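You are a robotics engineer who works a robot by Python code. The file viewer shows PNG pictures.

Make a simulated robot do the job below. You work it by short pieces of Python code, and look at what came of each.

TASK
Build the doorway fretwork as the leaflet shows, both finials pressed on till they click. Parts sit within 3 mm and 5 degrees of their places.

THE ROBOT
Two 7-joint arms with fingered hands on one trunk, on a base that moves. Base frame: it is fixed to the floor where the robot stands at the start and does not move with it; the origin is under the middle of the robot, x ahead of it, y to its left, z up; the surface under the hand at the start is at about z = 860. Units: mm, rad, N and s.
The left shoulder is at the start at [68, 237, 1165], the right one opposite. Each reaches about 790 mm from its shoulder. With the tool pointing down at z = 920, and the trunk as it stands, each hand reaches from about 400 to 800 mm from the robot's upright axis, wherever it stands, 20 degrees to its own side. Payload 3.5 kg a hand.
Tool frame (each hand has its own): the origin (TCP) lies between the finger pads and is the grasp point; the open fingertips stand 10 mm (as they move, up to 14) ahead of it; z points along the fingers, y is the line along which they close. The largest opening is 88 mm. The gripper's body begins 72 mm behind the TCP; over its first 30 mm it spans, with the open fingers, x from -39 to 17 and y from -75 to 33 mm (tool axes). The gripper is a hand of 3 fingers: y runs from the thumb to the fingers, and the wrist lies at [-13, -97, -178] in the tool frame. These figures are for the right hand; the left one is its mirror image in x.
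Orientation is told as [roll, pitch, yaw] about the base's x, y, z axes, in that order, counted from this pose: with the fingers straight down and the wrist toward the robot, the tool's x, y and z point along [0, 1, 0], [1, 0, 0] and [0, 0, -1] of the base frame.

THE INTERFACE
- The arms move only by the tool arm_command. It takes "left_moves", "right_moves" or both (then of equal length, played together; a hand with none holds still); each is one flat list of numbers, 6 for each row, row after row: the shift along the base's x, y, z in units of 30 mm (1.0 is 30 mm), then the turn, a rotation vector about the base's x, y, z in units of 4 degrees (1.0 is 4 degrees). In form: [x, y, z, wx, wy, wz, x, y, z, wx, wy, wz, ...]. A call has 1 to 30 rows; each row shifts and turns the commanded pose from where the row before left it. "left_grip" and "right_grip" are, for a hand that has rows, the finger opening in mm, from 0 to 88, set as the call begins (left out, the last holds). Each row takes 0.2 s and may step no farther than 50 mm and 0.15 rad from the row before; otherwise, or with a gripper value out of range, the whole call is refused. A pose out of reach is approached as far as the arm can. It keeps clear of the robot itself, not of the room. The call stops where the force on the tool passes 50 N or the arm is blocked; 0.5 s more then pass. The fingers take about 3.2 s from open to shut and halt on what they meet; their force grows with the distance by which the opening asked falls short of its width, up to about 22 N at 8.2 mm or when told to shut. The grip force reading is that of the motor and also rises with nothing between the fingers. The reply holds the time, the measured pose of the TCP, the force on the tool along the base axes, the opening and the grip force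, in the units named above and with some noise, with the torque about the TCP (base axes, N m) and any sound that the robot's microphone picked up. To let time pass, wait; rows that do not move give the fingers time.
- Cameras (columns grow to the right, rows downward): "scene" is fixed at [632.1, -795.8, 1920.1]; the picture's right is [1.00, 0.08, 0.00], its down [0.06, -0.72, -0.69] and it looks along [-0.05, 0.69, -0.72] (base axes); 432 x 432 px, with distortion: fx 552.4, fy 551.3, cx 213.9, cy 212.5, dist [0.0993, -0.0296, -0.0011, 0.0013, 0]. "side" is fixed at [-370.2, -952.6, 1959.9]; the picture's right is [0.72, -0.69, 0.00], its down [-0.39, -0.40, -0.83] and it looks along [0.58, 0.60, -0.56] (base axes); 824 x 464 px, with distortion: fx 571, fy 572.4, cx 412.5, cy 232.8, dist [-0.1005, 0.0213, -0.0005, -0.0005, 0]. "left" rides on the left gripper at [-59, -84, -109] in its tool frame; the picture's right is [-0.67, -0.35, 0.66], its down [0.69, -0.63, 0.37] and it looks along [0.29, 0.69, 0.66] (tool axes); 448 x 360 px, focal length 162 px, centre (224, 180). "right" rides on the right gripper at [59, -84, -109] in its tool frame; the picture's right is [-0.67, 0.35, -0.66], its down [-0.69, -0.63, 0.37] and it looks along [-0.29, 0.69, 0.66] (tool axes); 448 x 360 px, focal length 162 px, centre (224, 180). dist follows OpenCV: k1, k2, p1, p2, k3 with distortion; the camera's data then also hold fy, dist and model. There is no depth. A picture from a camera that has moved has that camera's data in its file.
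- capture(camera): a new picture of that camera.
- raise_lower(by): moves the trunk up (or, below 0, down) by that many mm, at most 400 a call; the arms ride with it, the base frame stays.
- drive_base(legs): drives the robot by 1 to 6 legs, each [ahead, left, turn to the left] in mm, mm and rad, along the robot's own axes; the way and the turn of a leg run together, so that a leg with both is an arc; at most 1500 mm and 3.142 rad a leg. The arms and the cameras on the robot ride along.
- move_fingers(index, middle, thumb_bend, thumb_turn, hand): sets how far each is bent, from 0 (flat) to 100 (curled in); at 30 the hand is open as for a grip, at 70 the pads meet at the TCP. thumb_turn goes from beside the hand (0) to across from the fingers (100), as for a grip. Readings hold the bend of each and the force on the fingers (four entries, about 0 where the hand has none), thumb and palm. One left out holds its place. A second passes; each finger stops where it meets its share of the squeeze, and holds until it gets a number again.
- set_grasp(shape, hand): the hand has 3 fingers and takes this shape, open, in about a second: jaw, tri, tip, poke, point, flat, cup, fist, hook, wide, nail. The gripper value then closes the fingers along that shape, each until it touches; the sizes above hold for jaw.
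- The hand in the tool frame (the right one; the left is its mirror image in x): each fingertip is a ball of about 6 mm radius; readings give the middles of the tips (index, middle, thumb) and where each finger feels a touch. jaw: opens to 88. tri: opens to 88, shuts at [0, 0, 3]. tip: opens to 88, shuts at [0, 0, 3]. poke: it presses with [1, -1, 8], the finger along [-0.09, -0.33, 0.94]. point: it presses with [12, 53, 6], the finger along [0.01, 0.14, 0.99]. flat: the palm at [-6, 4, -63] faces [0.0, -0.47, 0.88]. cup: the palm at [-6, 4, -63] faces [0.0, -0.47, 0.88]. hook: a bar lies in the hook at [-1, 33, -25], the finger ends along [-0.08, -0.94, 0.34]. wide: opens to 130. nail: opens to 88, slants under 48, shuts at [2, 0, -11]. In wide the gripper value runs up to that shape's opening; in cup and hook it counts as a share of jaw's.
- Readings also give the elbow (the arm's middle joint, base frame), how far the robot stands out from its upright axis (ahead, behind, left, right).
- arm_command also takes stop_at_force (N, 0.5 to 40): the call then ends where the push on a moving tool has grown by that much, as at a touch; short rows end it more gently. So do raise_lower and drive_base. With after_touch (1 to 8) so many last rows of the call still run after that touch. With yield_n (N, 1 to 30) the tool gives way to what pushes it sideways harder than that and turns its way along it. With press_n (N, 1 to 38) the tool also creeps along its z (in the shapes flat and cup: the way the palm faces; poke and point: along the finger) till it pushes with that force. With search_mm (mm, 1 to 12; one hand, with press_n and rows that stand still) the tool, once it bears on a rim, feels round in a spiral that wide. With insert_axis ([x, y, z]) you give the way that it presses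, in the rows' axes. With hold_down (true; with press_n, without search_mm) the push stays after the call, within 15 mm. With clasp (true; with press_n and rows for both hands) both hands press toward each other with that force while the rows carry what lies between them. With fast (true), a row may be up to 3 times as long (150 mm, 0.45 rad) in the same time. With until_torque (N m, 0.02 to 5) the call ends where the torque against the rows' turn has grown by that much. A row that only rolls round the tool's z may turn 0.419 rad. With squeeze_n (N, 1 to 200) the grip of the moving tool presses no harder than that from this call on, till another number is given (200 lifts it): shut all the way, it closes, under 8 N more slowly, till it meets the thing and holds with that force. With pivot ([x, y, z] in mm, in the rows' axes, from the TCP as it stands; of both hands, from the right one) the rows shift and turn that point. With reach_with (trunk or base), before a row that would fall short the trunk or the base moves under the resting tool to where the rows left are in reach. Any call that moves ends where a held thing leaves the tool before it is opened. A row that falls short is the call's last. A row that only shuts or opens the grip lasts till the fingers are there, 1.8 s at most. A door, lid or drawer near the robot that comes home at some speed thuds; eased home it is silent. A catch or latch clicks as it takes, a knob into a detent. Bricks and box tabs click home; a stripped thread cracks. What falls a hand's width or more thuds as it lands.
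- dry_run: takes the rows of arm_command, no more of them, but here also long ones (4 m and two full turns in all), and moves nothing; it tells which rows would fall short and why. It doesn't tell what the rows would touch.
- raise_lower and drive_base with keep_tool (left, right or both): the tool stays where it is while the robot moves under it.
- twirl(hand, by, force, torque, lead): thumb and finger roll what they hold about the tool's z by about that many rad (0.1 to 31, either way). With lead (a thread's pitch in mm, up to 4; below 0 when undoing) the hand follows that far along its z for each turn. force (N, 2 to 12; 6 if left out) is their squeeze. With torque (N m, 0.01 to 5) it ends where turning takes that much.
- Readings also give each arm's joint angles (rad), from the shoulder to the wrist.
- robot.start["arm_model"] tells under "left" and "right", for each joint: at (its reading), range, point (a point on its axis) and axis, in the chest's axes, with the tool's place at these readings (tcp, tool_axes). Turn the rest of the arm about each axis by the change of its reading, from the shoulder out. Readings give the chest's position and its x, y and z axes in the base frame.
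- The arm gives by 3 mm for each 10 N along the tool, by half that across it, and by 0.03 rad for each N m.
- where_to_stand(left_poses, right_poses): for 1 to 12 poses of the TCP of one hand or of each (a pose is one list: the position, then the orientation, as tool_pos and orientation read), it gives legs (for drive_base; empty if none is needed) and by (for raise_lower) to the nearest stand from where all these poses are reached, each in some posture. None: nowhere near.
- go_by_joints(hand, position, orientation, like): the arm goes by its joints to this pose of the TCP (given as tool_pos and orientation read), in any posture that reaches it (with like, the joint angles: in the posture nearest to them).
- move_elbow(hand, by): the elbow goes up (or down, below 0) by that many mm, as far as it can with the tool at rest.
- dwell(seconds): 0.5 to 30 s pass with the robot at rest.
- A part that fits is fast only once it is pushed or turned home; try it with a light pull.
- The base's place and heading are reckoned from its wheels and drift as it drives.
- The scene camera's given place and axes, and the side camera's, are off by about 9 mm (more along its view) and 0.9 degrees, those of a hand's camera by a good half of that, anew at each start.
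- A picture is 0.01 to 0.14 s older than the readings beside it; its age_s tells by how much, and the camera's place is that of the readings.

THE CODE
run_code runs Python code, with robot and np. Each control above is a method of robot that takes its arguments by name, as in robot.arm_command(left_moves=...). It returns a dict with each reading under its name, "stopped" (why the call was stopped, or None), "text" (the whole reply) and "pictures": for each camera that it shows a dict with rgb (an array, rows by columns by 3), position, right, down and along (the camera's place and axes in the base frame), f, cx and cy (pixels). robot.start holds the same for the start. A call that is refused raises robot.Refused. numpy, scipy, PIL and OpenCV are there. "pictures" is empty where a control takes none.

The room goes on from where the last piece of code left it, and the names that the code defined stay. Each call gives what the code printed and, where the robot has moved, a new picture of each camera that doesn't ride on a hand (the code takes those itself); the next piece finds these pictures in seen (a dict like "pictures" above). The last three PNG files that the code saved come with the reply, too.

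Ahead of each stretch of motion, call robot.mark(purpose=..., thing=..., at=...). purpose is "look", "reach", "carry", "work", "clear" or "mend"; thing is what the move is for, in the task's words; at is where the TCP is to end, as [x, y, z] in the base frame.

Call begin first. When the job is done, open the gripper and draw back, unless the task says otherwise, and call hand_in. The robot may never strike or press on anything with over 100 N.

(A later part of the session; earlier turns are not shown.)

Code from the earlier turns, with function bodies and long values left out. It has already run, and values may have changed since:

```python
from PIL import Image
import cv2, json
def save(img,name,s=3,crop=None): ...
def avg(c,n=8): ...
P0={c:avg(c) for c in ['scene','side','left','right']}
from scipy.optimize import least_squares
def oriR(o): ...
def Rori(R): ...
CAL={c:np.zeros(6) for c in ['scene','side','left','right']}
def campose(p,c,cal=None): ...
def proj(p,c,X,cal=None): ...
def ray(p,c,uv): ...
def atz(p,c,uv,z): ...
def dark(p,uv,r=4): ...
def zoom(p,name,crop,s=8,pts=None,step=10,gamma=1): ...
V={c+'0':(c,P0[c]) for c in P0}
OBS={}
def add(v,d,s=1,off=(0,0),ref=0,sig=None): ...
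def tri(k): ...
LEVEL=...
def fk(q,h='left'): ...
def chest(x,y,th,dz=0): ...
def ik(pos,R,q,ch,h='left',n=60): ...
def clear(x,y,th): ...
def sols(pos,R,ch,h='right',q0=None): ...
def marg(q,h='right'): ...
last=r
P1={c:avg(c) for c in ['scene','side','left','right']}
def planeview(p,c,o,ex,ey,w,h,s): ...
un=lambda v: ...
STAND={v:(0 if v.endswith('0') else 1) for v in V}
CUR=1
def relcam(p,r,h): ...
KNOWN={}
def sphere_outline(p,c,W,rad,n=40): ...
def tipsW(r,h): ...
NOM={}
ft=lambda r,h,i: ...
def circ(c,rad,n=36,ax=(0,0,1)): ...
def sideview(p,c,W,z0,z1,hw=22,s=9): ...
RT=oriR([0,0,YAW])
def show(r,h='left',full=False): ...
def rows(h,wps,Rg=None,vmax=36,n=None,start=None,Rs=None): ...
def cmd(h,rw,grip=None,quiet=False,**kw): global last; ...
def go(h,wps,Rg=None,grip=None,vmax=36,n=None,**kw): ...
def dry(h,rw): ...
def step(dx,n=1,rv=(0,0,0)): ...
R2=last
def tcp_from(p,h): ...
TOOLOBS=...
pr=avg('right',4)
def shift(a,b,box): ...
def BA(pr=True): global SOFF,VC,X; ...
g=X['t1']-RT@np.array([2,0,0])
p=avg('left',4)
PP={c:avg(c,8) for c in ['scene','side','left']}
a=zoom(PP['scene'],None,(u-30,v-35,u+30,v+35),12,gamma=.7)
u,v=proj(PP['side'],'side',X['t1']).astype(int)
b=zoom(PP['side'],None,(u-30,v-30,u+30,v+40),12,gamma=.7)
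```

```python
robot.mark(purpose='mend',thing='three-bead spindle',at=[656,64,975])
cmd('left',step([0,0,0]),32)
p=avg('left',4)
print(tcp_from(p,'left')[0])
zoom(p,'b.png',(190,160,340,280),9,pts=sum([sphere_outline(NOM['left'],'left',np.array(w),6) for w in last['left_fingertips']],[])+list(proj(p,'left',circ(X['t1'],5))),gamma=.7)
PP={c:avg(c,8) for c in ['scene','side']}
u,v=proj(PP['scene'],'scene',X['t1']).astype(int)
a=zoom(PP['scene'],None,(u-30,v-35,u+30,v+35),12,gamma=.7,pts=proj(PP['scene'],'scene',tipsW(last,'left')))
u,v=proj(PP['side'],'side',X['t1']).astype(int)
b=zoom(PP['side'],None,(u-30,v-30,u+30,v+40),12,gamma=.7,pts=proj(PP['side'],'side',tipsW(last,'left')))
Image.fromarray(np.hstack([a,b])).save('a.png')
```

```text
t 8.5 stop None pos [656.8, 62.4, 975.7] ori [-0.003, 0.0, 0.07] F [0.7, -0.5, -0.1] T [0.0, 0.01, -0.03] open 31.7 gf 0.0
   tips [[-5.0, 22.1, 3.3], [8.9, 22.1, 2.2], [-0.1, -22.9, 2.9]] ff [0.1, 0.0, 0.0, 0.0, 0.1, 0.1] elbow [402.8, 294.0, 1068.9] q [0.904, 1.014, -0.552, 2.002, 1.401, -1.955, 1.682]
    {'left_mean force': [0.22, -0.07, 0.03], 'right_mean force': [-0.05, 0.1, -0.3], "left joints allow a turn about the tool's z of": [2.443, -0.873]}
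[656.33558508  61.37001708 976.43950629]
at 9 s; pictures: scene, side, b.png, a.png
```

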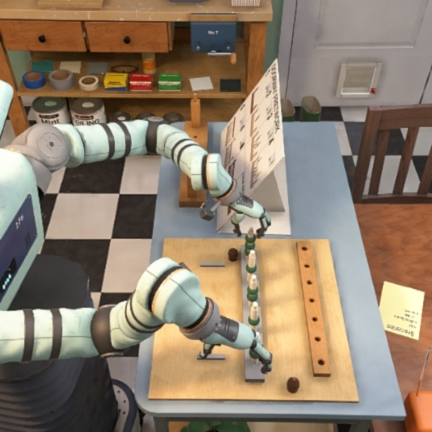

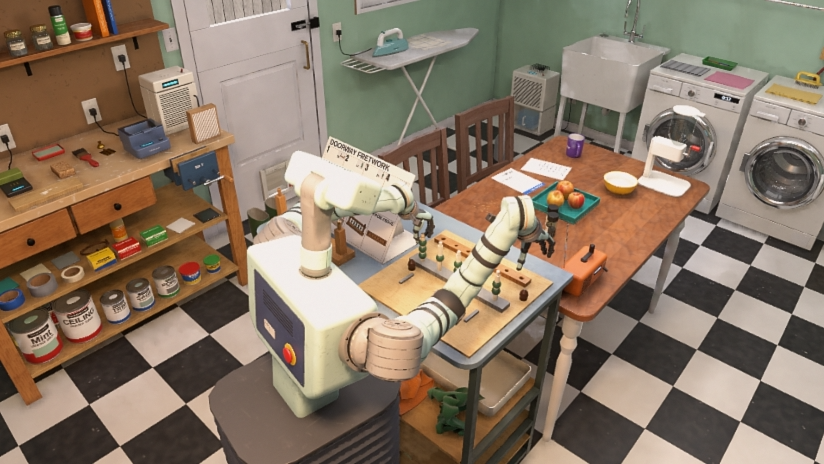

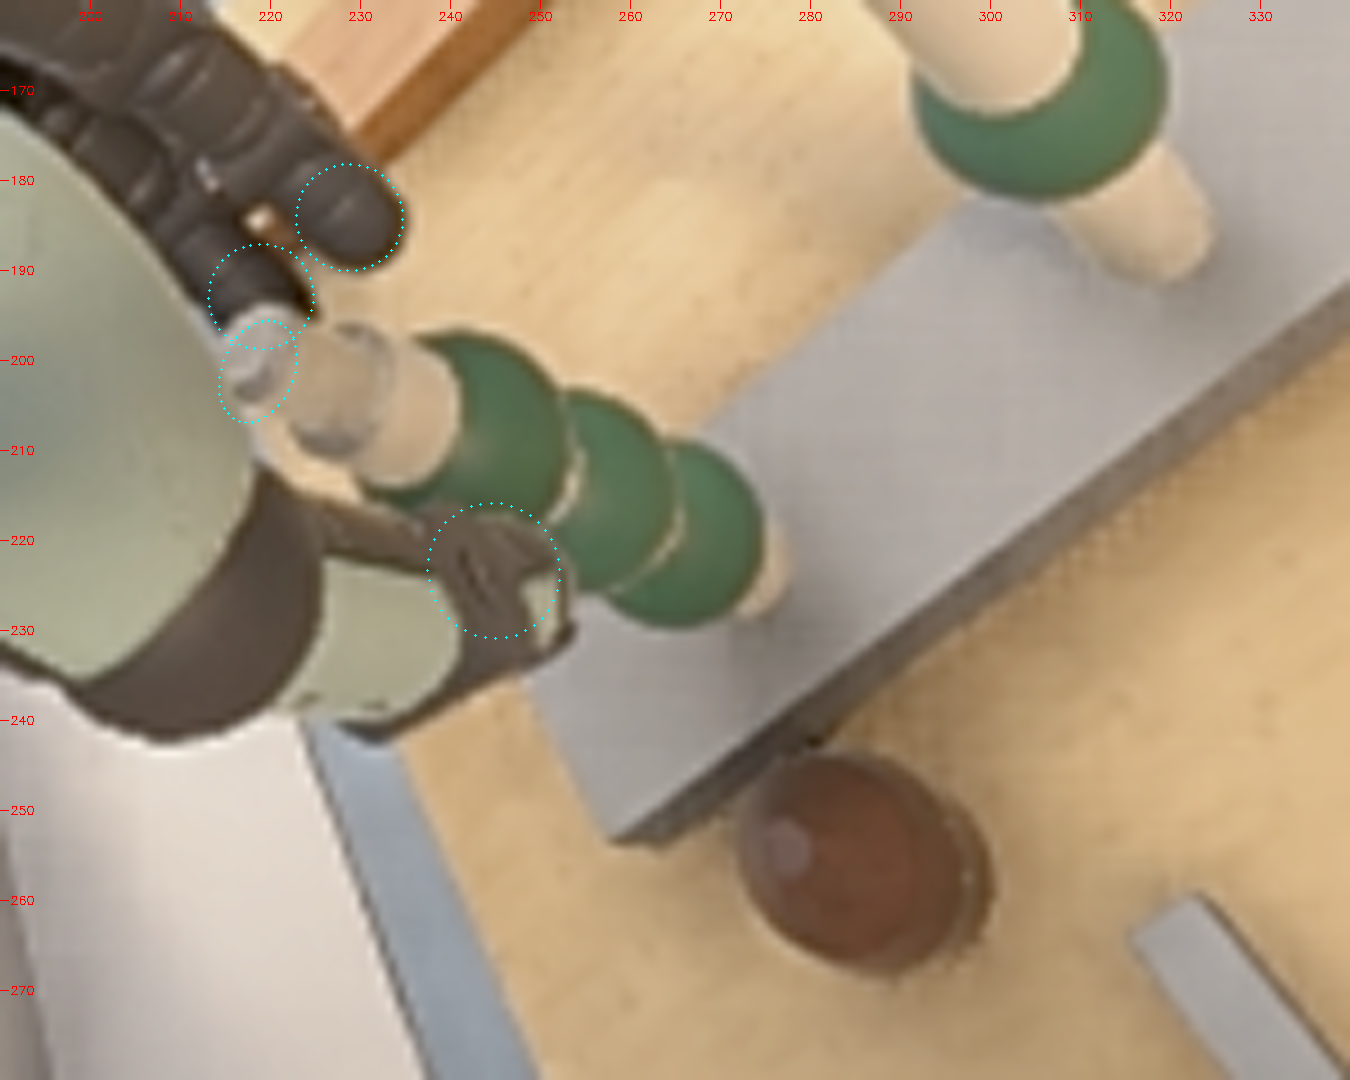

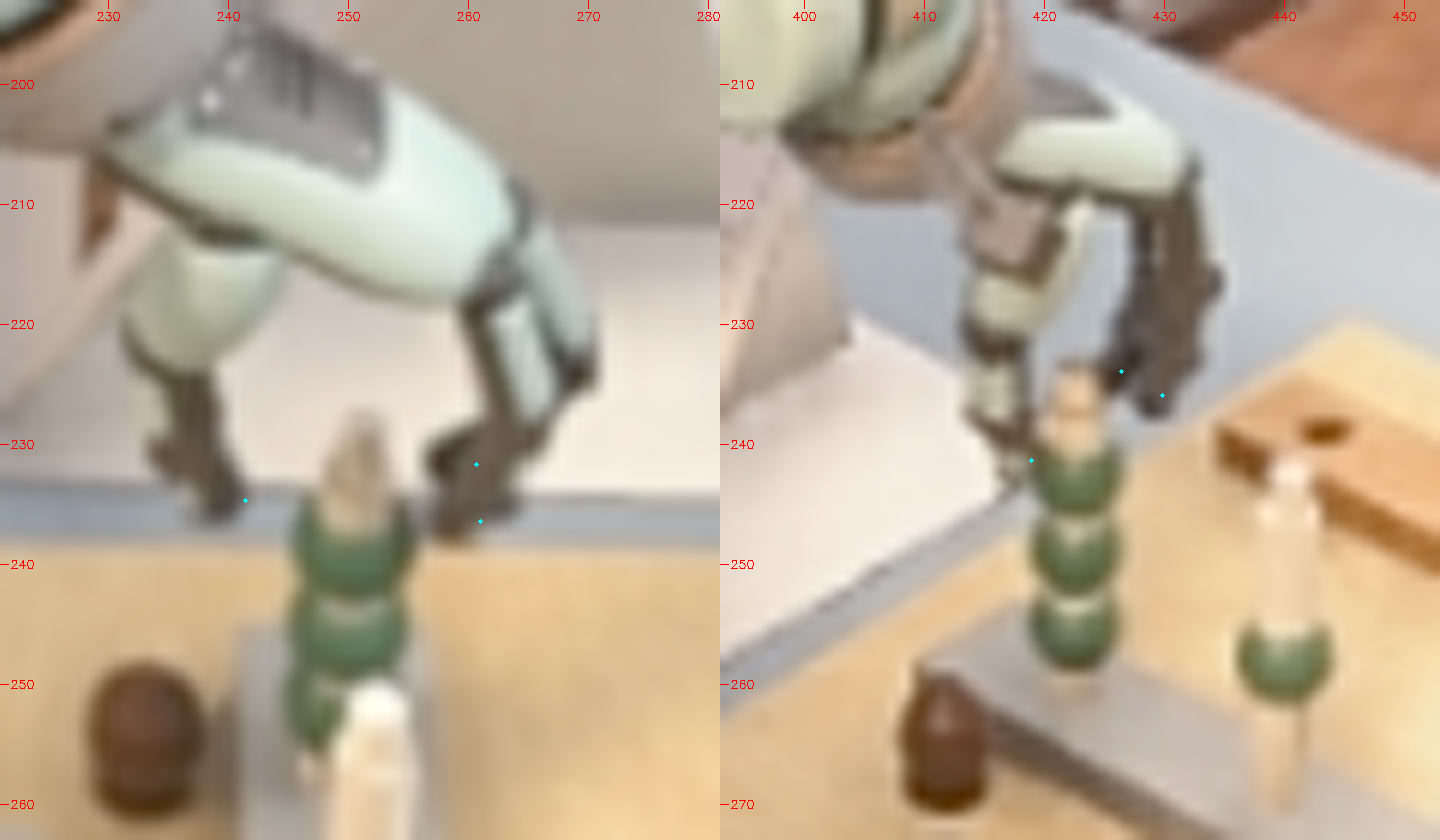

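```python
def tipsP(t,R,r,h): return np.array(r[h+'_fingertips'])@R.T+t
T=tipsP(np.array([656.7,61.8,976.0]),oriR([-0.003,0,0.07]),last,'left')
for c,L in(('scene',[(258.9,236.2),(258.7,231.3),(239.2,234.2)]),('side',[(429.1,236.2),(425.7,234.2),(417.7,241.6)])):
    for w,uv in zip(T,L): TOOLOBS.append((c,P0[c],w,np.array(uv),.35))
T=tipsP(*tcp_from(P1['left'],'left'),robot.start,'left')
TOOLOBS+=[('scene',P0['scene'],T[2],np.array([202.5,175.0]),.8),('scene',P0['scene'],T[0],np.array([248.4,182.2]),.8),('side',P0['side'],T[2],np.array([393.2,202.2]),.8)]
T=tipsP(*tcp_from(P1['right'],'right'),robot.start,'right')
TOOLOBS+=[('scene',P0['scene'],T[2],np.array([205.2,356.2]),1),('scene',P0['scene'],T[1],np.array([265.4,372.0]),1),('side',P0['side'],T[2],np.array([520,268.7]),1),('side',P0['side'],T[0],np.array([545.5,253.2]),1)]
V['left3']=('left',p);STAND['left3']=1
add('left3',dict(t1=(265,352),kNL=(609,841)),9,(190,160))
for k in('r3','r4','r5','r6'):
    uv=proj(p,'left',X[k]);add('left3',{k:uv},ref=6,sig=.4);print(k,uv,OBS[('left3',k)][0])
BA('thpbl')
zoom(p,'a.png',(0,0,448,360),3,pts=[proj(p,'left',x,CAL['left']+VC['left3']) for x in X.values()],step=20)
```

```text
r3 [261.50912686 132.87644745] [261.60087607 132.29356979]
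r4 [283.66647547 109.91697452] [283.83119976 109.282078  ]
r5 [308.18862504  84.36637375] [308.43293162  83.74403982]
r6 [335.73112297  55.83197327] [335.28005464  55.6576006 ]
scene0 rms 0.21 [0. 0. 0. 0. 0. 0.] []
side0 rms 0.22 [0. 0. 0. 0. 0. 0.] []
left0 rms 0.18 [-0.1 -0.6 -0.   0.3 -0.2 -0.8] []
right0 rms 0.2 [-0.1 -0.1 -0.5  0.2  0.1  0.4] []
left1 rms 0.29 [-0.4 -0.3 -0.2 -0.2 -0.5  1. ] [('aNL', [-0.3, 1.1])]
right1 rms 0.2 [-0.1 -0.2  0.5  0.1  0.  -0.2] []
left2 rms 0.2 [-0.2 -0.8  0.9  0.5  0.5  0.4] []
left3 rms 0.21 [-0.5  0.1 -0.3  0.2 -0.  -0.3] []
tool left [0.1 0.7]
scene [ 2.6 -0.3 -8.7] [0.4  0.23 0.08]
side [0.2 0.7 5. ] [-0.06  0.11 -0.29]
left [-4.9  7.2  2.8] [0.05 0.23 0.19]
right [-1.4 -1.3 -0.1] [0.16 0.23 0.2 ]
stand [-2.553   0.8443  0.0007]
bFL [860.3 154.2 868.6] [1.3 1.3 1.1]
bFR [ 887.  -273.5  868.6] [1.3 0.9 1.1]
bNL [442.  127.  869.9] [0.7 1.  2.4]
bNR [ 469.6 -300.3  868.5] [1.  1.  1.1]
bead2 [664.3  -3.3 930.5] [0.7 0.6 0.9]
bead4 [ 673.1 -142.6  930.6] [0.7 0.6 0.9]
h1 [484.3 528.8 884.2] [1.1 1.9 1.3]
h2 [487.3 478.7 884.1] [1.  1.7 1.3]
h3 [490.6 428.4 884.2] [1.  1.5 1.3]
h5 [496.9 329.  884.2] [0.9 1.3 1.3]
lBL [559.5 579.  863.3] [1.7 3.7 3.2]
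lBR [573.5 159.8 866.4] [0.9 1.1 2. ]
lTL [ 709.6  586.4 1123.3] [1.9 4.3 2.6]
lTR [ 724.6  166.  1124.7] [1.2 1.1 1. ]
lback [766.2 168.1 862.4] [1.5 1.7 2.4]
pL [ 480.6  582.2 1001.7] [1.4 3.1 1.7]
pR [ 500.1  273.6 1001.7] [1.  1.4 1.6]
t1 [659.7  66.1 988.4] [0.6 0.7 0.7]
t2 [664.4  -3.2 988.4] [0.6 0.6 0.8]
t3 [669.2 -72.7 988.5] [0.6 0.6 0.7]
t4 [ 673.2 -142.4  988.5] [0.7 0.6 0.7]
t5 [ 677.7 -212.2  988.4] [0.7 0.6 0.8]
at 9 s; pictures: a.png
```

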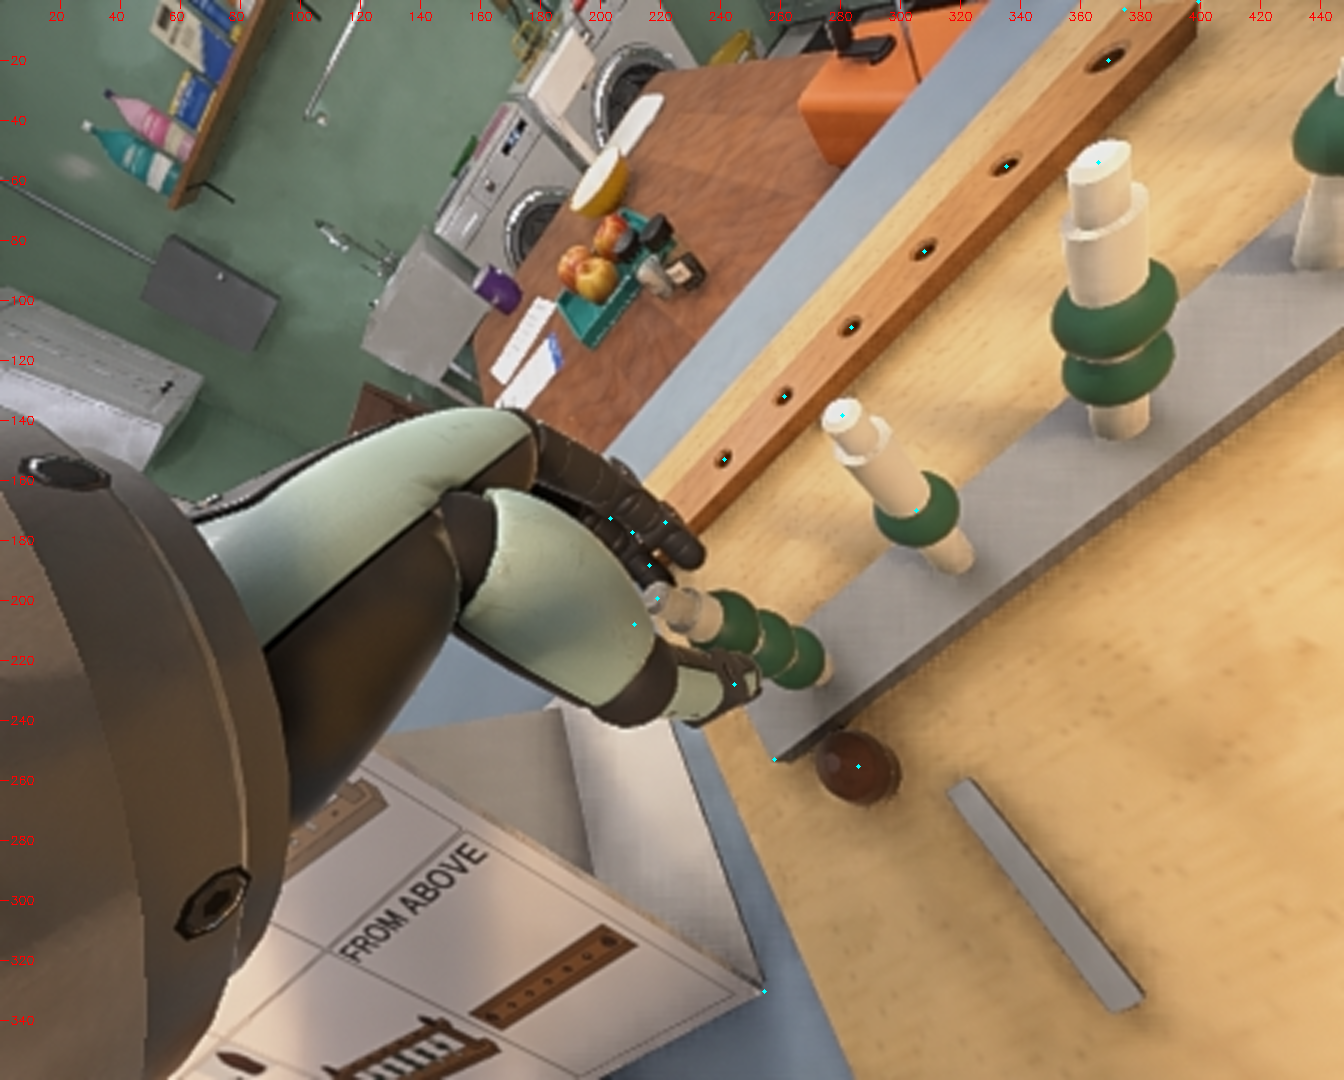

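```python
def trio(h,W,name='a.png',extra=None,hw=25):
    PP={c:avg(c,6) for c in ['scene','side']};o=[]
    for c in PP:
        u,v=proj(PP[c],c,W).astype(int)
        pts=tipsW(last,h) if extra is None else np.vstack([tipsW(last,h),extra])
        o.append(zoom(PP[c],None,(u-hw,v-hw,u+hw,v+hw),700//(2*hw),gamma=.7,pts=proj(PP[c],c,pts)))
    Image.fromarray(np.hstack(o)).save(name);return PP
def handpic(h='left',name='b.png',crop=(190,160,340,280),pts=[],n=4):
    p=avg(h,n);print('tcp by cam',tcp_from(p,h)[0].round(1))
    zoom(p,name,crop,1350//(crop[2]-crop[0]),pts=sum([sphere_outline(NOM[h],h,np.array(w),6) for w in last[h+'_fingertips']],[])+(list(proj(p,h,np.array(pts))) if len(pts) else []),gamma=.7)
    return p
robot.mark(purpose='mend',thing='three-bead spindle',at=[660,65,972])
cmd('left',step([3.6,3.2,-3.7],2),18)
p=handpic(pts=circ(X['t1'],5));trio('left',X['t1']-[0,0,15]);
```

```text
t 9.6 stop None pos [659.2, 64.3, 972.6] ori [-0.003, 0.0, 0.07] F [-1.3, -0.5, 0.1] T [0.01, -0.01, 0.0] open 21.1 gf 0.0
   tips [[-5.4, 15.8, 3.1], [9.6, 16.7, 2.9], [-0.2, -14.9, 2.3]] ff [0.1, 0.0, 0.0, 0.0, 0.0, 0.1] elbow [404.4, 297.7, 1067.5] q [0.894, 1.014, -0.548, 1.986, 1.384, -1.932, 1.656]
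    {"left joints allow a turn about the tool's z of": [2.443, -0.873]}
tcp by cam [660.   65.3 972.5]
at 10 s; pictures: scene, side, b.png, a.png
```

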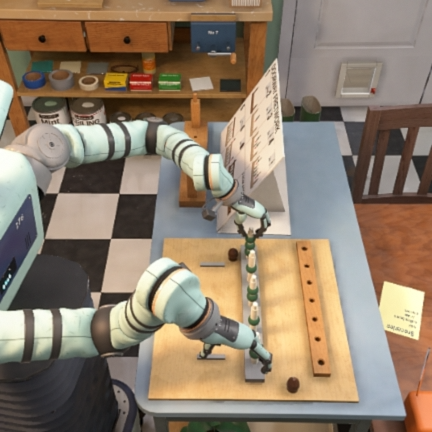

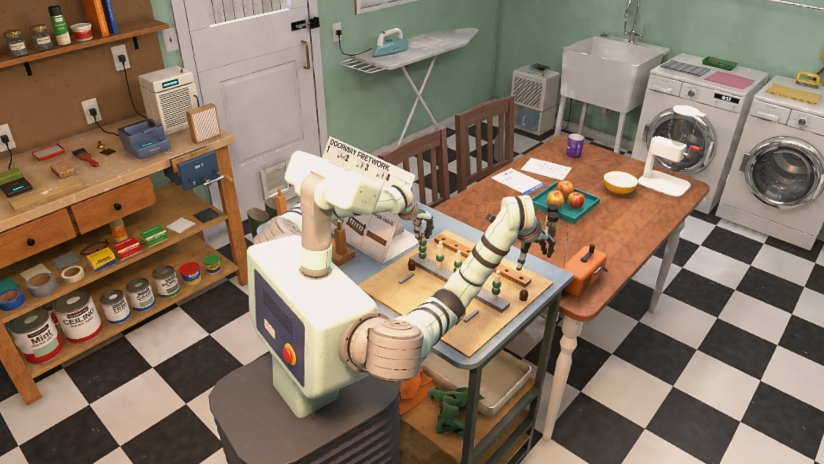

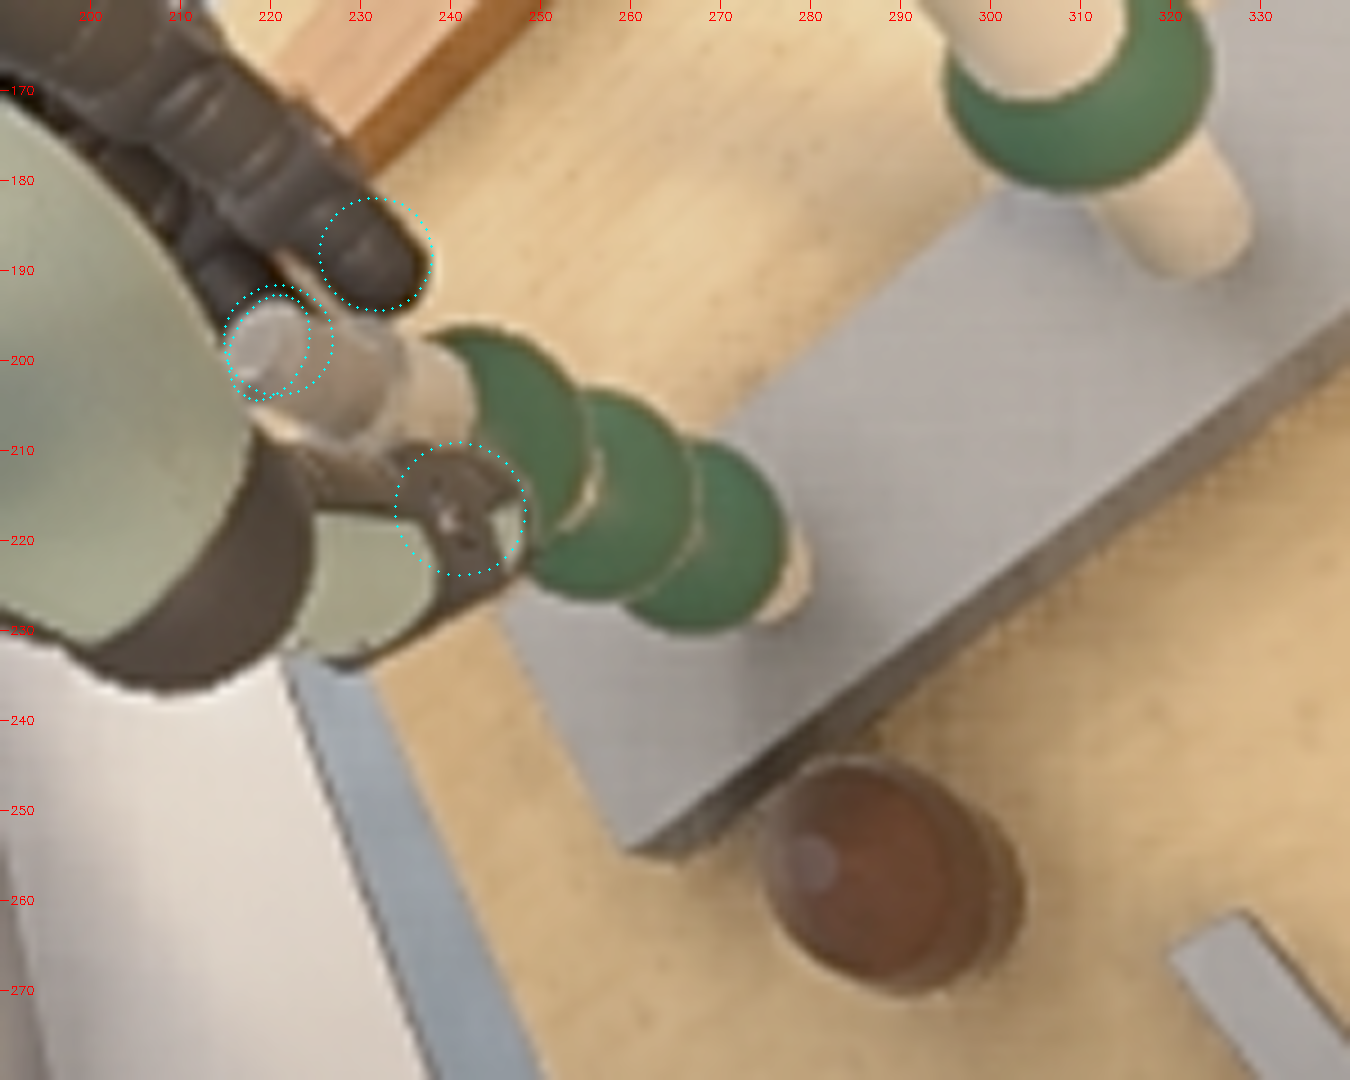

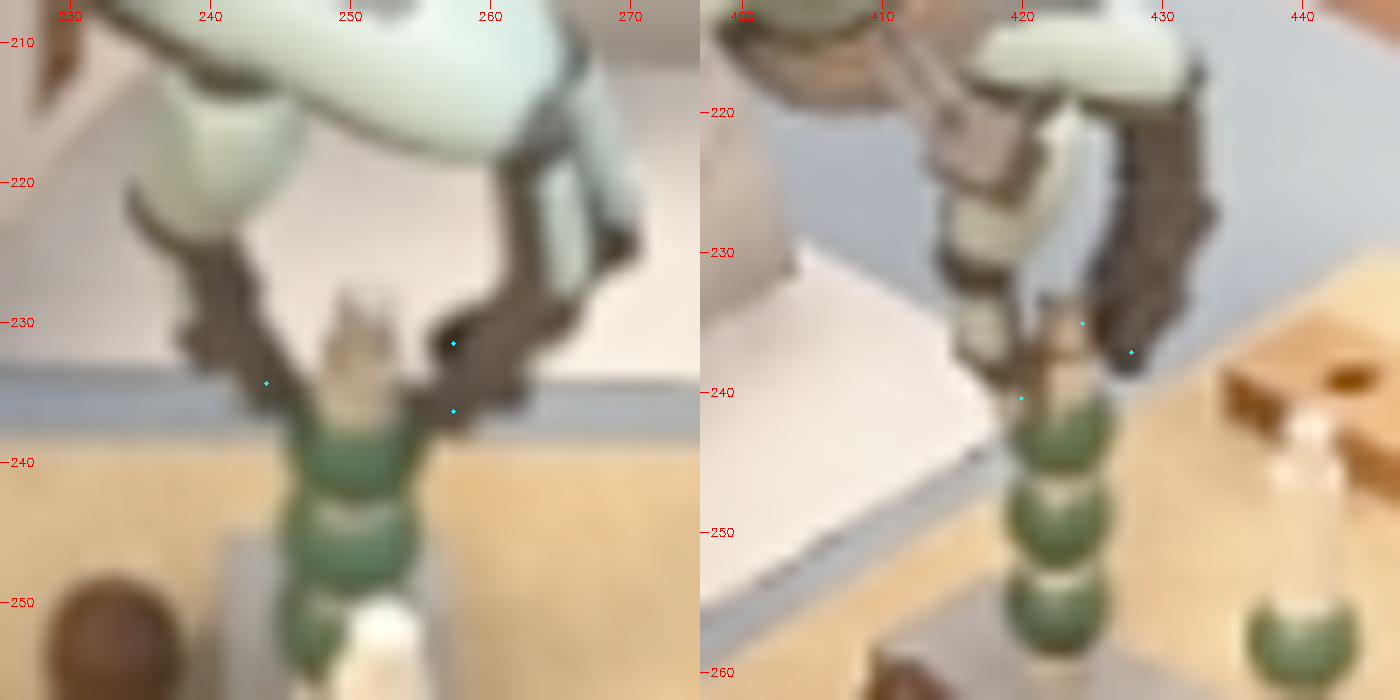

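```python
print('spindle top in tool',atz(NOM['left'],'left',(219.7,198.8),-16))
cmd('left',step([0,0,0]),9,squeeze_n=7)
p=handpic(pts=circ(X['t1'],5));trio('left',X['t1']-[0,0,15]);
```

```text
spindle top in tool [  0.9331035   -0.40436769 -16.        ]
t 10.7 stop None pos [659.1, 64.3, 972.5] ori [-0.003, 0.0, 0.07] F [-0.1, -0.1, -0.2] T [-0.02, 0.0, -0.03] open 11.2 gf 3.8
   tips [[-4.7, 7.8, 2.4], [10.5, 11.8, 2.7], [-0.6, -9.8, 1.4]] ff [1.1, 2.7, 0.0, 0.1, 2.5, 0.0] elbow [400.6, 295.8, 1066.1] q [0.894, 1.014, -0.548, 1.988, 1.384, -1.934, 1.656]
    {'left_mean force': [0.27, 0.05, 0.17], 'left_touch': [[-1.1, 5.0, 1.6], [8.0, 8.2, 3.7], [2.4, -5.8, 1.7]], 'right_mean force': [0.15, 0.08, -0.14], "left joints allow a turn about the tool's z of": [2.443, -0.873]}
tcp by cam [659.9  65.4 972.3]
at 11 s; pictures: scene, side, b.png, a.png
```

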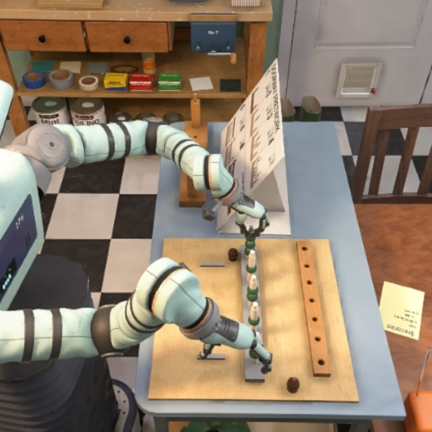

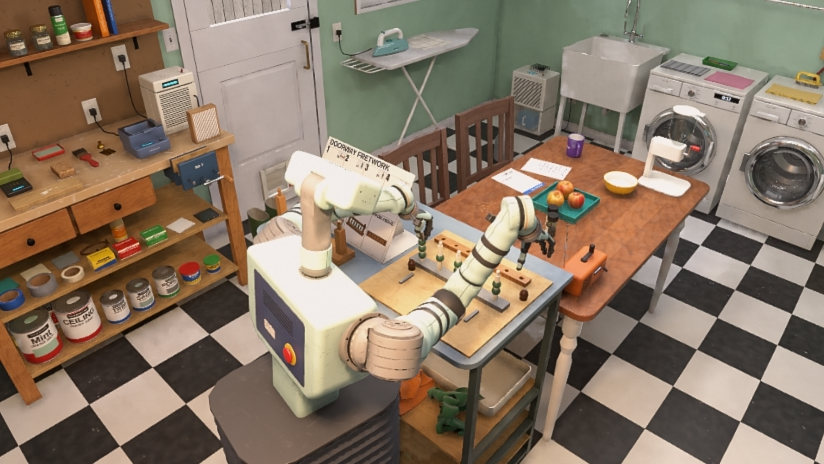

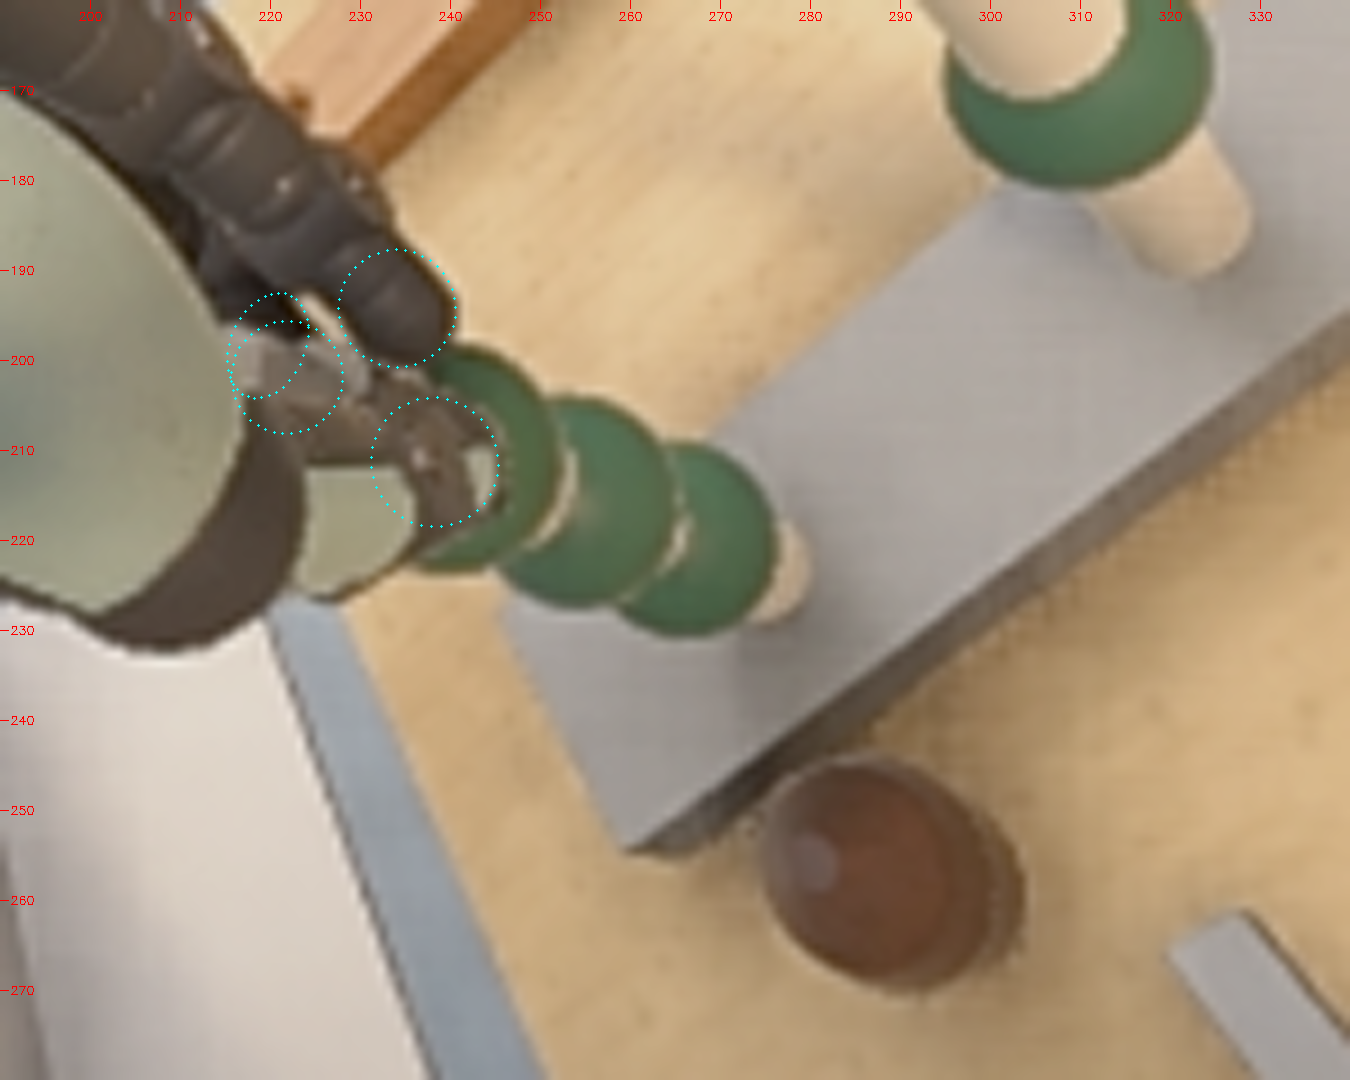

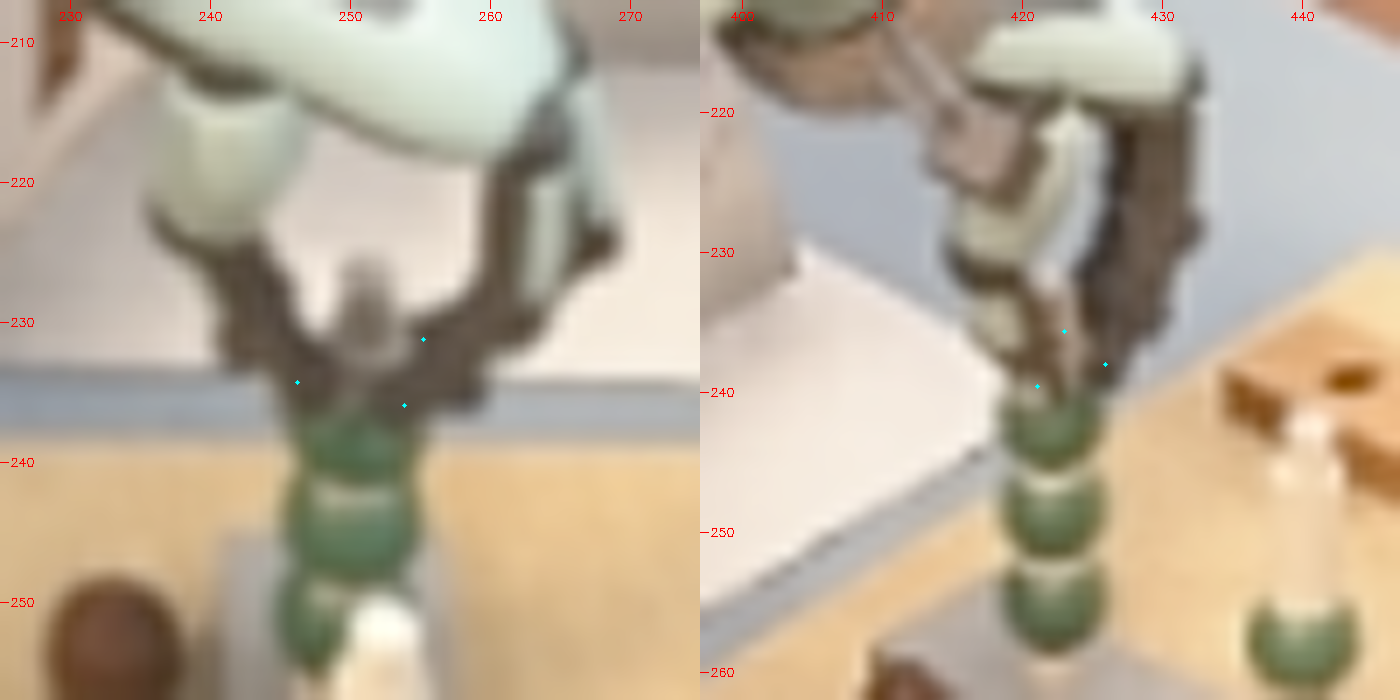

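```python
print(last['text'])
p2=handpic(pts=circ(X['t1'],5))
print(shift(p,p2,(248,196,285,235)))
```

```text
time_s: 10.7
left_tool_pos: [659.1, 64.3, 972.5]
left_orientation: [-0.003, 0.0, 0.07]
left_contact_force: [-0.1, -0.1, -0.2]
left_mean force: [0.27, 0.05, 0.17]
left_wrist_torque: [-0.02, 0.0, -0.03]
left_opening: 11.2
left_grasp_force: 3.8
left_shape: jaw
left_bend: [70.0, 65.0, 65.0, 100.0]
left_finger forces: [1.1, 2.7, 0.0, 0.1, 2.5, 0.0]
left_fingertips: [[-4.7, 7.8, 2.4], [10.5, 11.8, 2.7], [-0.6, -9.8, 1.4]]
left_touch: [[-1.1, 5.0, 1.6], [8.0, 8.2, 3.7], [2.4, -5.8, 1.7]]
left_joint angles: [0.894, 1.014, -0.548, 1.988, 1.384, -1.934, 1.656]
left_elbow: [400.6, 295.8, 1066.1]
right_tool_pos: [636.9, -342.9, 1118.2]
right_orientation: [-0.002, 0.002, -0.104]
right_contact_force: [0.0, -0.1, 0.4]
right_mean force: [0.15, 0.08, -0.14]
right_wrist_torque: [0.01, 0.0, 0.01]
right_opening: 87.7
right_grasp_force: 0.2
right_shape: jaw
right_bend: [30.0, 30.0, 30.0, 97.0]
right_finger forces: [0.0, 0.1, 0.1, 0.1, 0.0, 0.1]
right_fingertips: [[5.3, 49.1, 2.3], [-8.9, 50.2, 2.8], [0.5, -49.4, 1.8]]
right_joint angles: [1.332, -0.26, 0.525, 1.791, 0.705, -2.847, 0.972]
right_elbow: [404.9, -269.7, 1054.1]
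left joints allow a turn about the tool's z of: [2.443, -0.873]
trunk travel left (down, up): [-235.0, 219.0]
robot x, y, heading: [103.9, -128.7, -0.098]
stands out: [620.0, 258.0, 531.0, 318.0]
chest position: [113.1, -130.1, 1158.3]
chest axes: [[0.986, -0.1023, -0.1315], [0.1031, 0.9947, -0.0011], [0.131, -0.0124, 0.9913]]
tcp by cam [659.9  65.4 972.3]
[ 0.00288513 -0.00419704]
at 11 s; pictures: b.png
```

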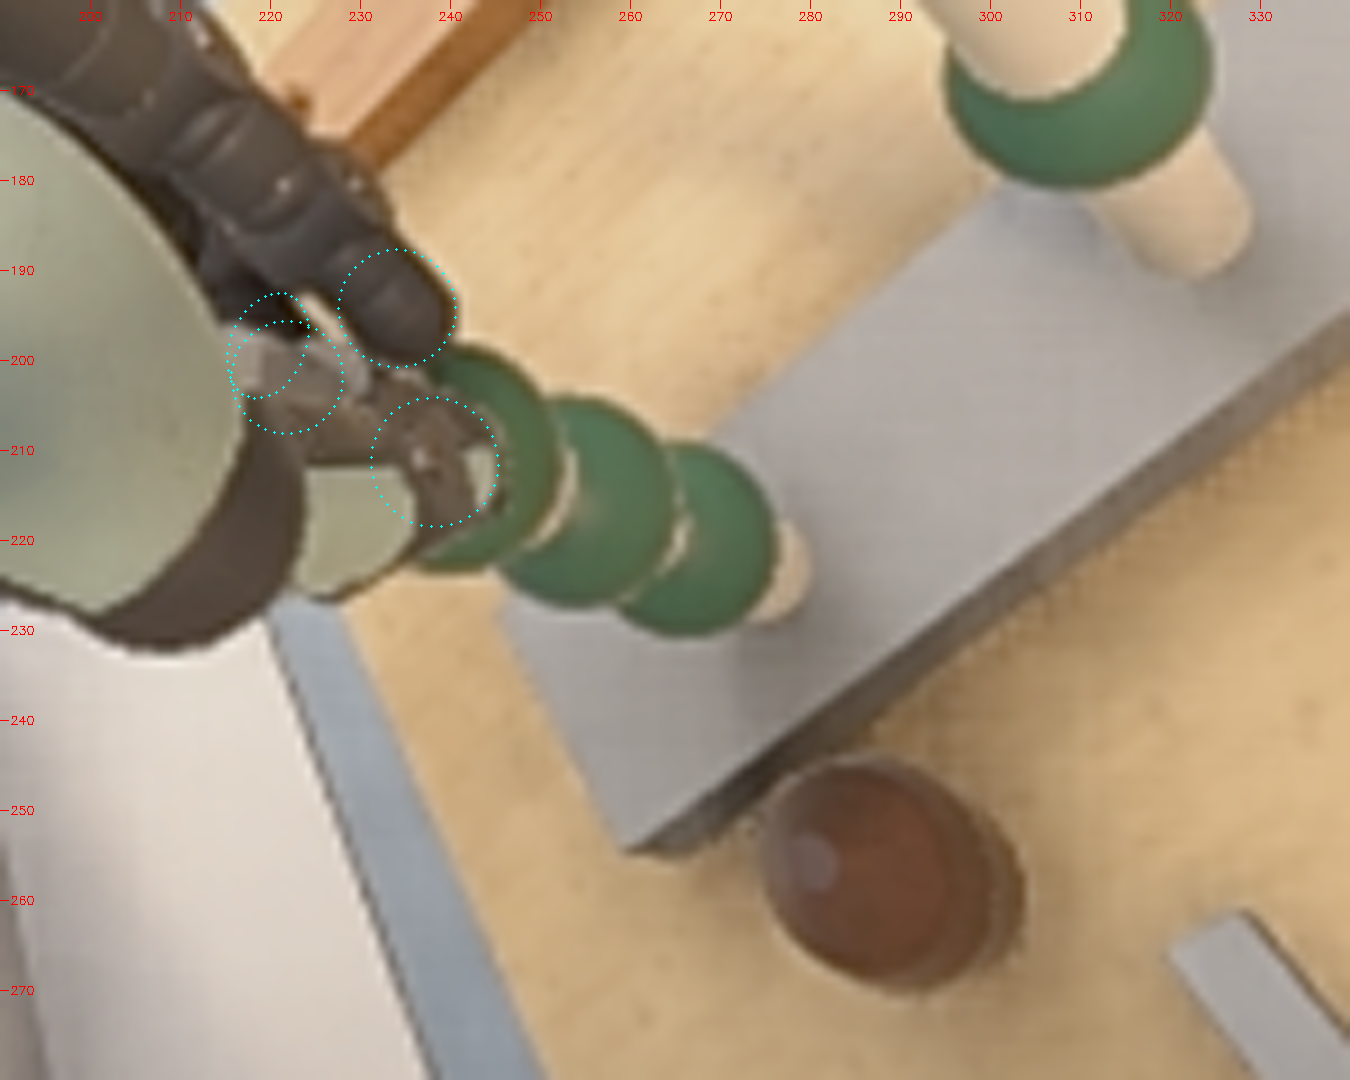

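```python
last=robot.dwell(seconds=1);show(last);print(last['left_bend'])
p2=handpic(pts=circ(X['t1'],5))
print(shift(p,p2,(240,196,256,224)))
```

```text
t 11.7 stop None pos [659.1, 64.3, 972.6] ori [-0.003, 0.0, 0.07] F [0.2, -0.6, 0.5] T [0.0, -0.03, 0.02] open 9.7 gf 2.6
   tips [[-5.5, 8.2, 2.9], [8.7, 12.2, 4.3], [0.1, -10.2, 2.1]] ff [0.0, 1.4, 0.1, 0.0, 1.5, 0.1] elbow [401.3, 297.0, 1064.4] q [0.894, 1.014, -0.548, 1.986, 1.386, -1.934, 1.656]
    {'left_mean force': [-0.13, -0.08, 0.42], 'left_touch': [None, [9.1, 8.0, 4.0], [1.5, -5.1, 2.6]], 'right_mean force': [0.11, 0.16, -0.13]}
[69.0, 64.0, 66.0, 100.0]
tcp by cam [659.9  65.4 972.4]
[0.02775088 0.9408978 ]
at 12 s; pictures: scene, side, b.png
```

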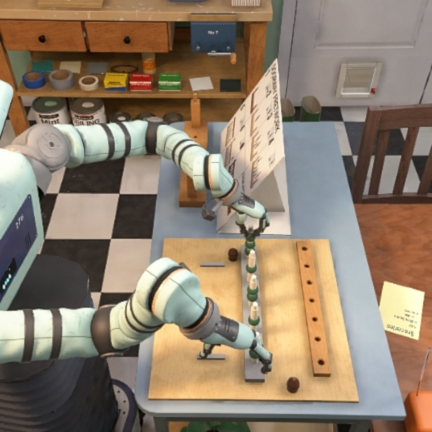

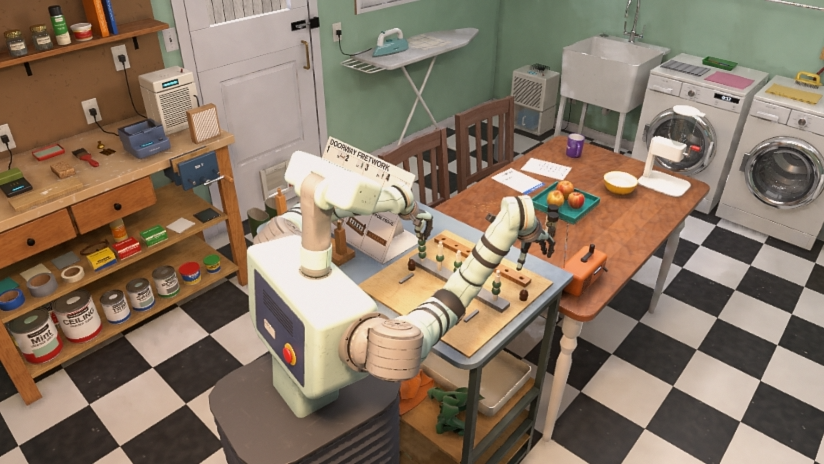

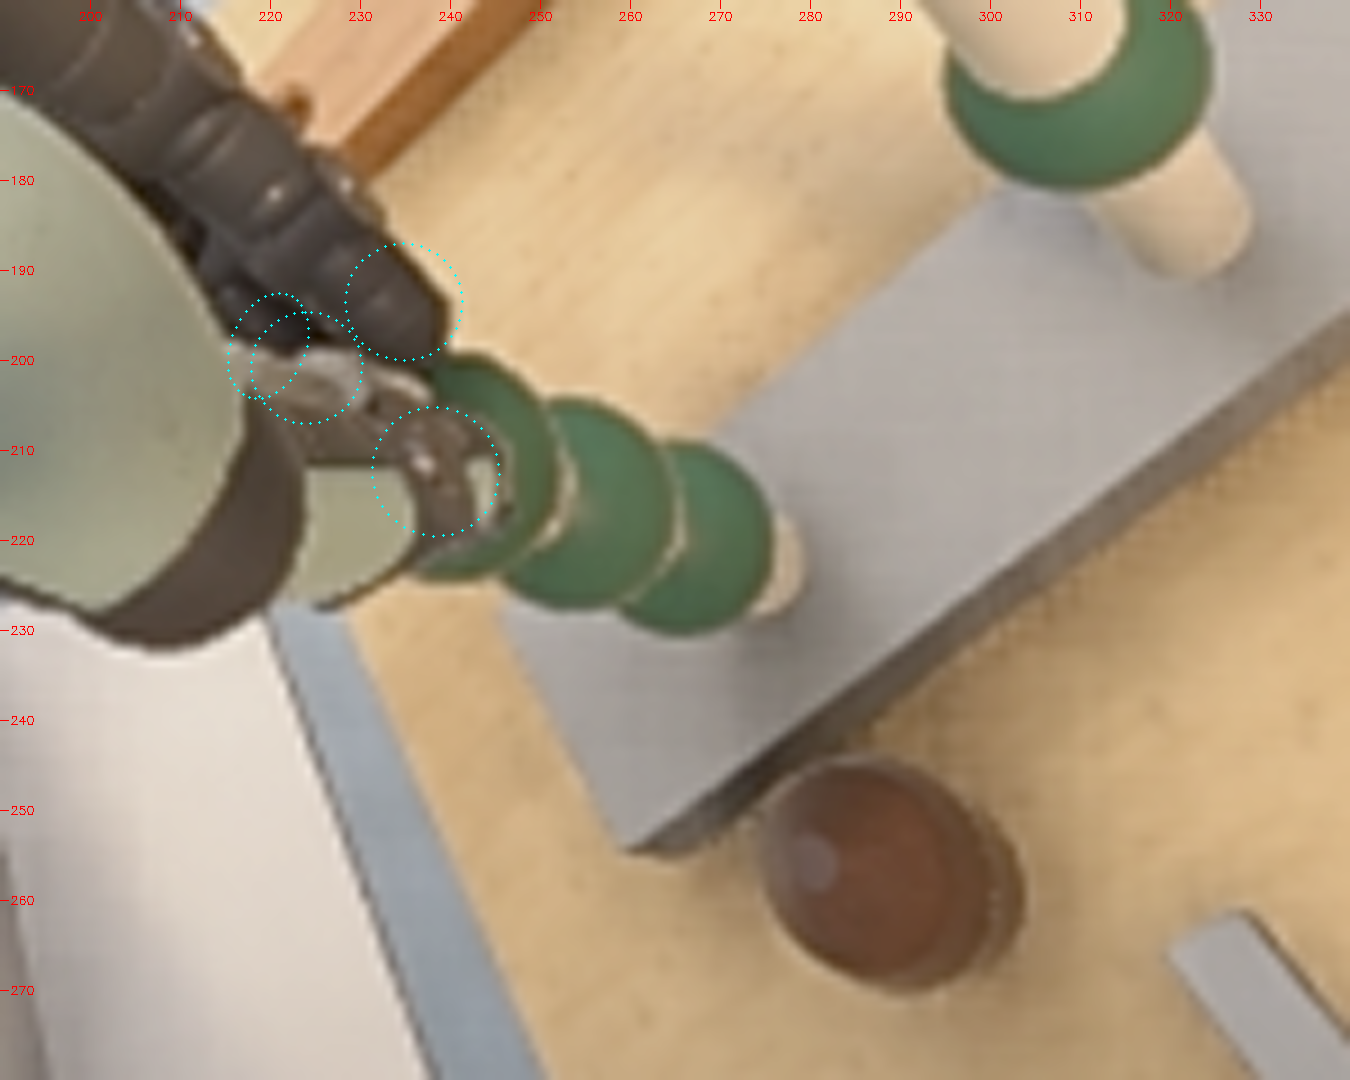

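```python
def fing(h='left',**kw):
    global last
    last=robot.move_fingers(hand=h,**kw);show(last,h);print('   bend',last[h+'_bend'])
cmd('left',step([0,0,0]),19)
p0=avg('left',4)
fing(index=66,middle=67.4,thumb_bend=68)
p=handpic(pts=circ(X['t1'],5),name='a.png')
print(shift(p0,p,(246,196,285,235)))
last=robot.dwell(seconds=1);show(last);print(last['left_bend'])
p2=handpic(pts=circ(X['t1'],5))
print(shift(p,p2,(240,196,256,224)))
```

```text
t 12.8 stop None pos [659.1, 64.3, 972.5] ori [-0.003, 0.0, 0.07] F [-0.3, 0.2, 0.3] T [0.0, 0.02, 0.0] open 19.0 gf 0.1
   tips [[-5.3, 15.0, 3.0], [8.8, 15.8, 3.9], [-0.6, -14.8, 2.2]] ff [0.0, 0.0, 0.0, 0.0, 0.0, 0.0] elbow [401.3, 297.0, 1064.4] q [0.894, 1.014, -0.548, 1.986, 1.384, -1.934, 1.656]
    {'left_mean force': [0.03, 0.08, 0.06], 'right_mean force': [-0.03, 0.23, 0.05], "left joints allow a turn about the tool's z of": [2.443, -0.873]}
t 14.1 stop None pos [659.1, 64.3, 972.9] ori [-0.003, -0.002, 0.07] F [0.4, -0.3, 0.0] T [0.02, -0.09, -0.01] open 7.4 gf 3.9
   tips [[-5.8, 11.9, 3.3], [9.9, 11.2, 3.6], [0.1, -11.4, 3.4]] ff [1.3, 3.2, 0.1, 0.0, 4.0, 0.0] elbow [401.3, 297.0, 1064.4] q [0.894, 1.014, -0.548, 1.986, 1.386, -1.934, 1.656]
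    {'left_mean force': [-0.06, 0.04, -0.05], 'left_touch': [[-2.3, 8.2, 3.5], [7.4, 8.3, 7.6], [0.1, -5.8, 3.1]], 'right_mean force': [0.12, -0.08, 0.07]}
   bend [65.0, 65.0, 68.0, 100.0]
tcp by cam [659.9  65.4 972.6]
[-0.01722023  0.02468601]
t 15.1 stop None pos [659.3, 64.0, 972.7] ori [-0.003, -0.002, 0.07] F [0.1, 1.3, 2.6] T [0.03, -0.01, -0.04] open 7.0 gf 4.9
   tips [[-3.5, 11.0, 4.8], [9.1, 9.3, 4.4], [0.0, -10.9, 3.6]] ff [1.5, 3.5, 0.0, 0.0, 4.4, 0.1] elbow [400.4, 294.3, 1066.9] q [0.895, 1.012, -0.548, 1.984, 1.384, -1.932, 1.655]
    {'left_mean force': [0.01, 0.08, 1.82], 'left_touch': [[-2.7, 7.1, 4.2], [6.7, 7.9, 6.6], [0.7, -5.8, 4.5]], 'right_mean force': [-0.21, -0.16, 0.27]}
[65.0, 66.0, 69.0, 100.0]
tcp by cam [660.1  65.1 972.5]
[-0.39430323  0.24975203]
at 15 s; pictures: scene, side, a.png, b.png
```

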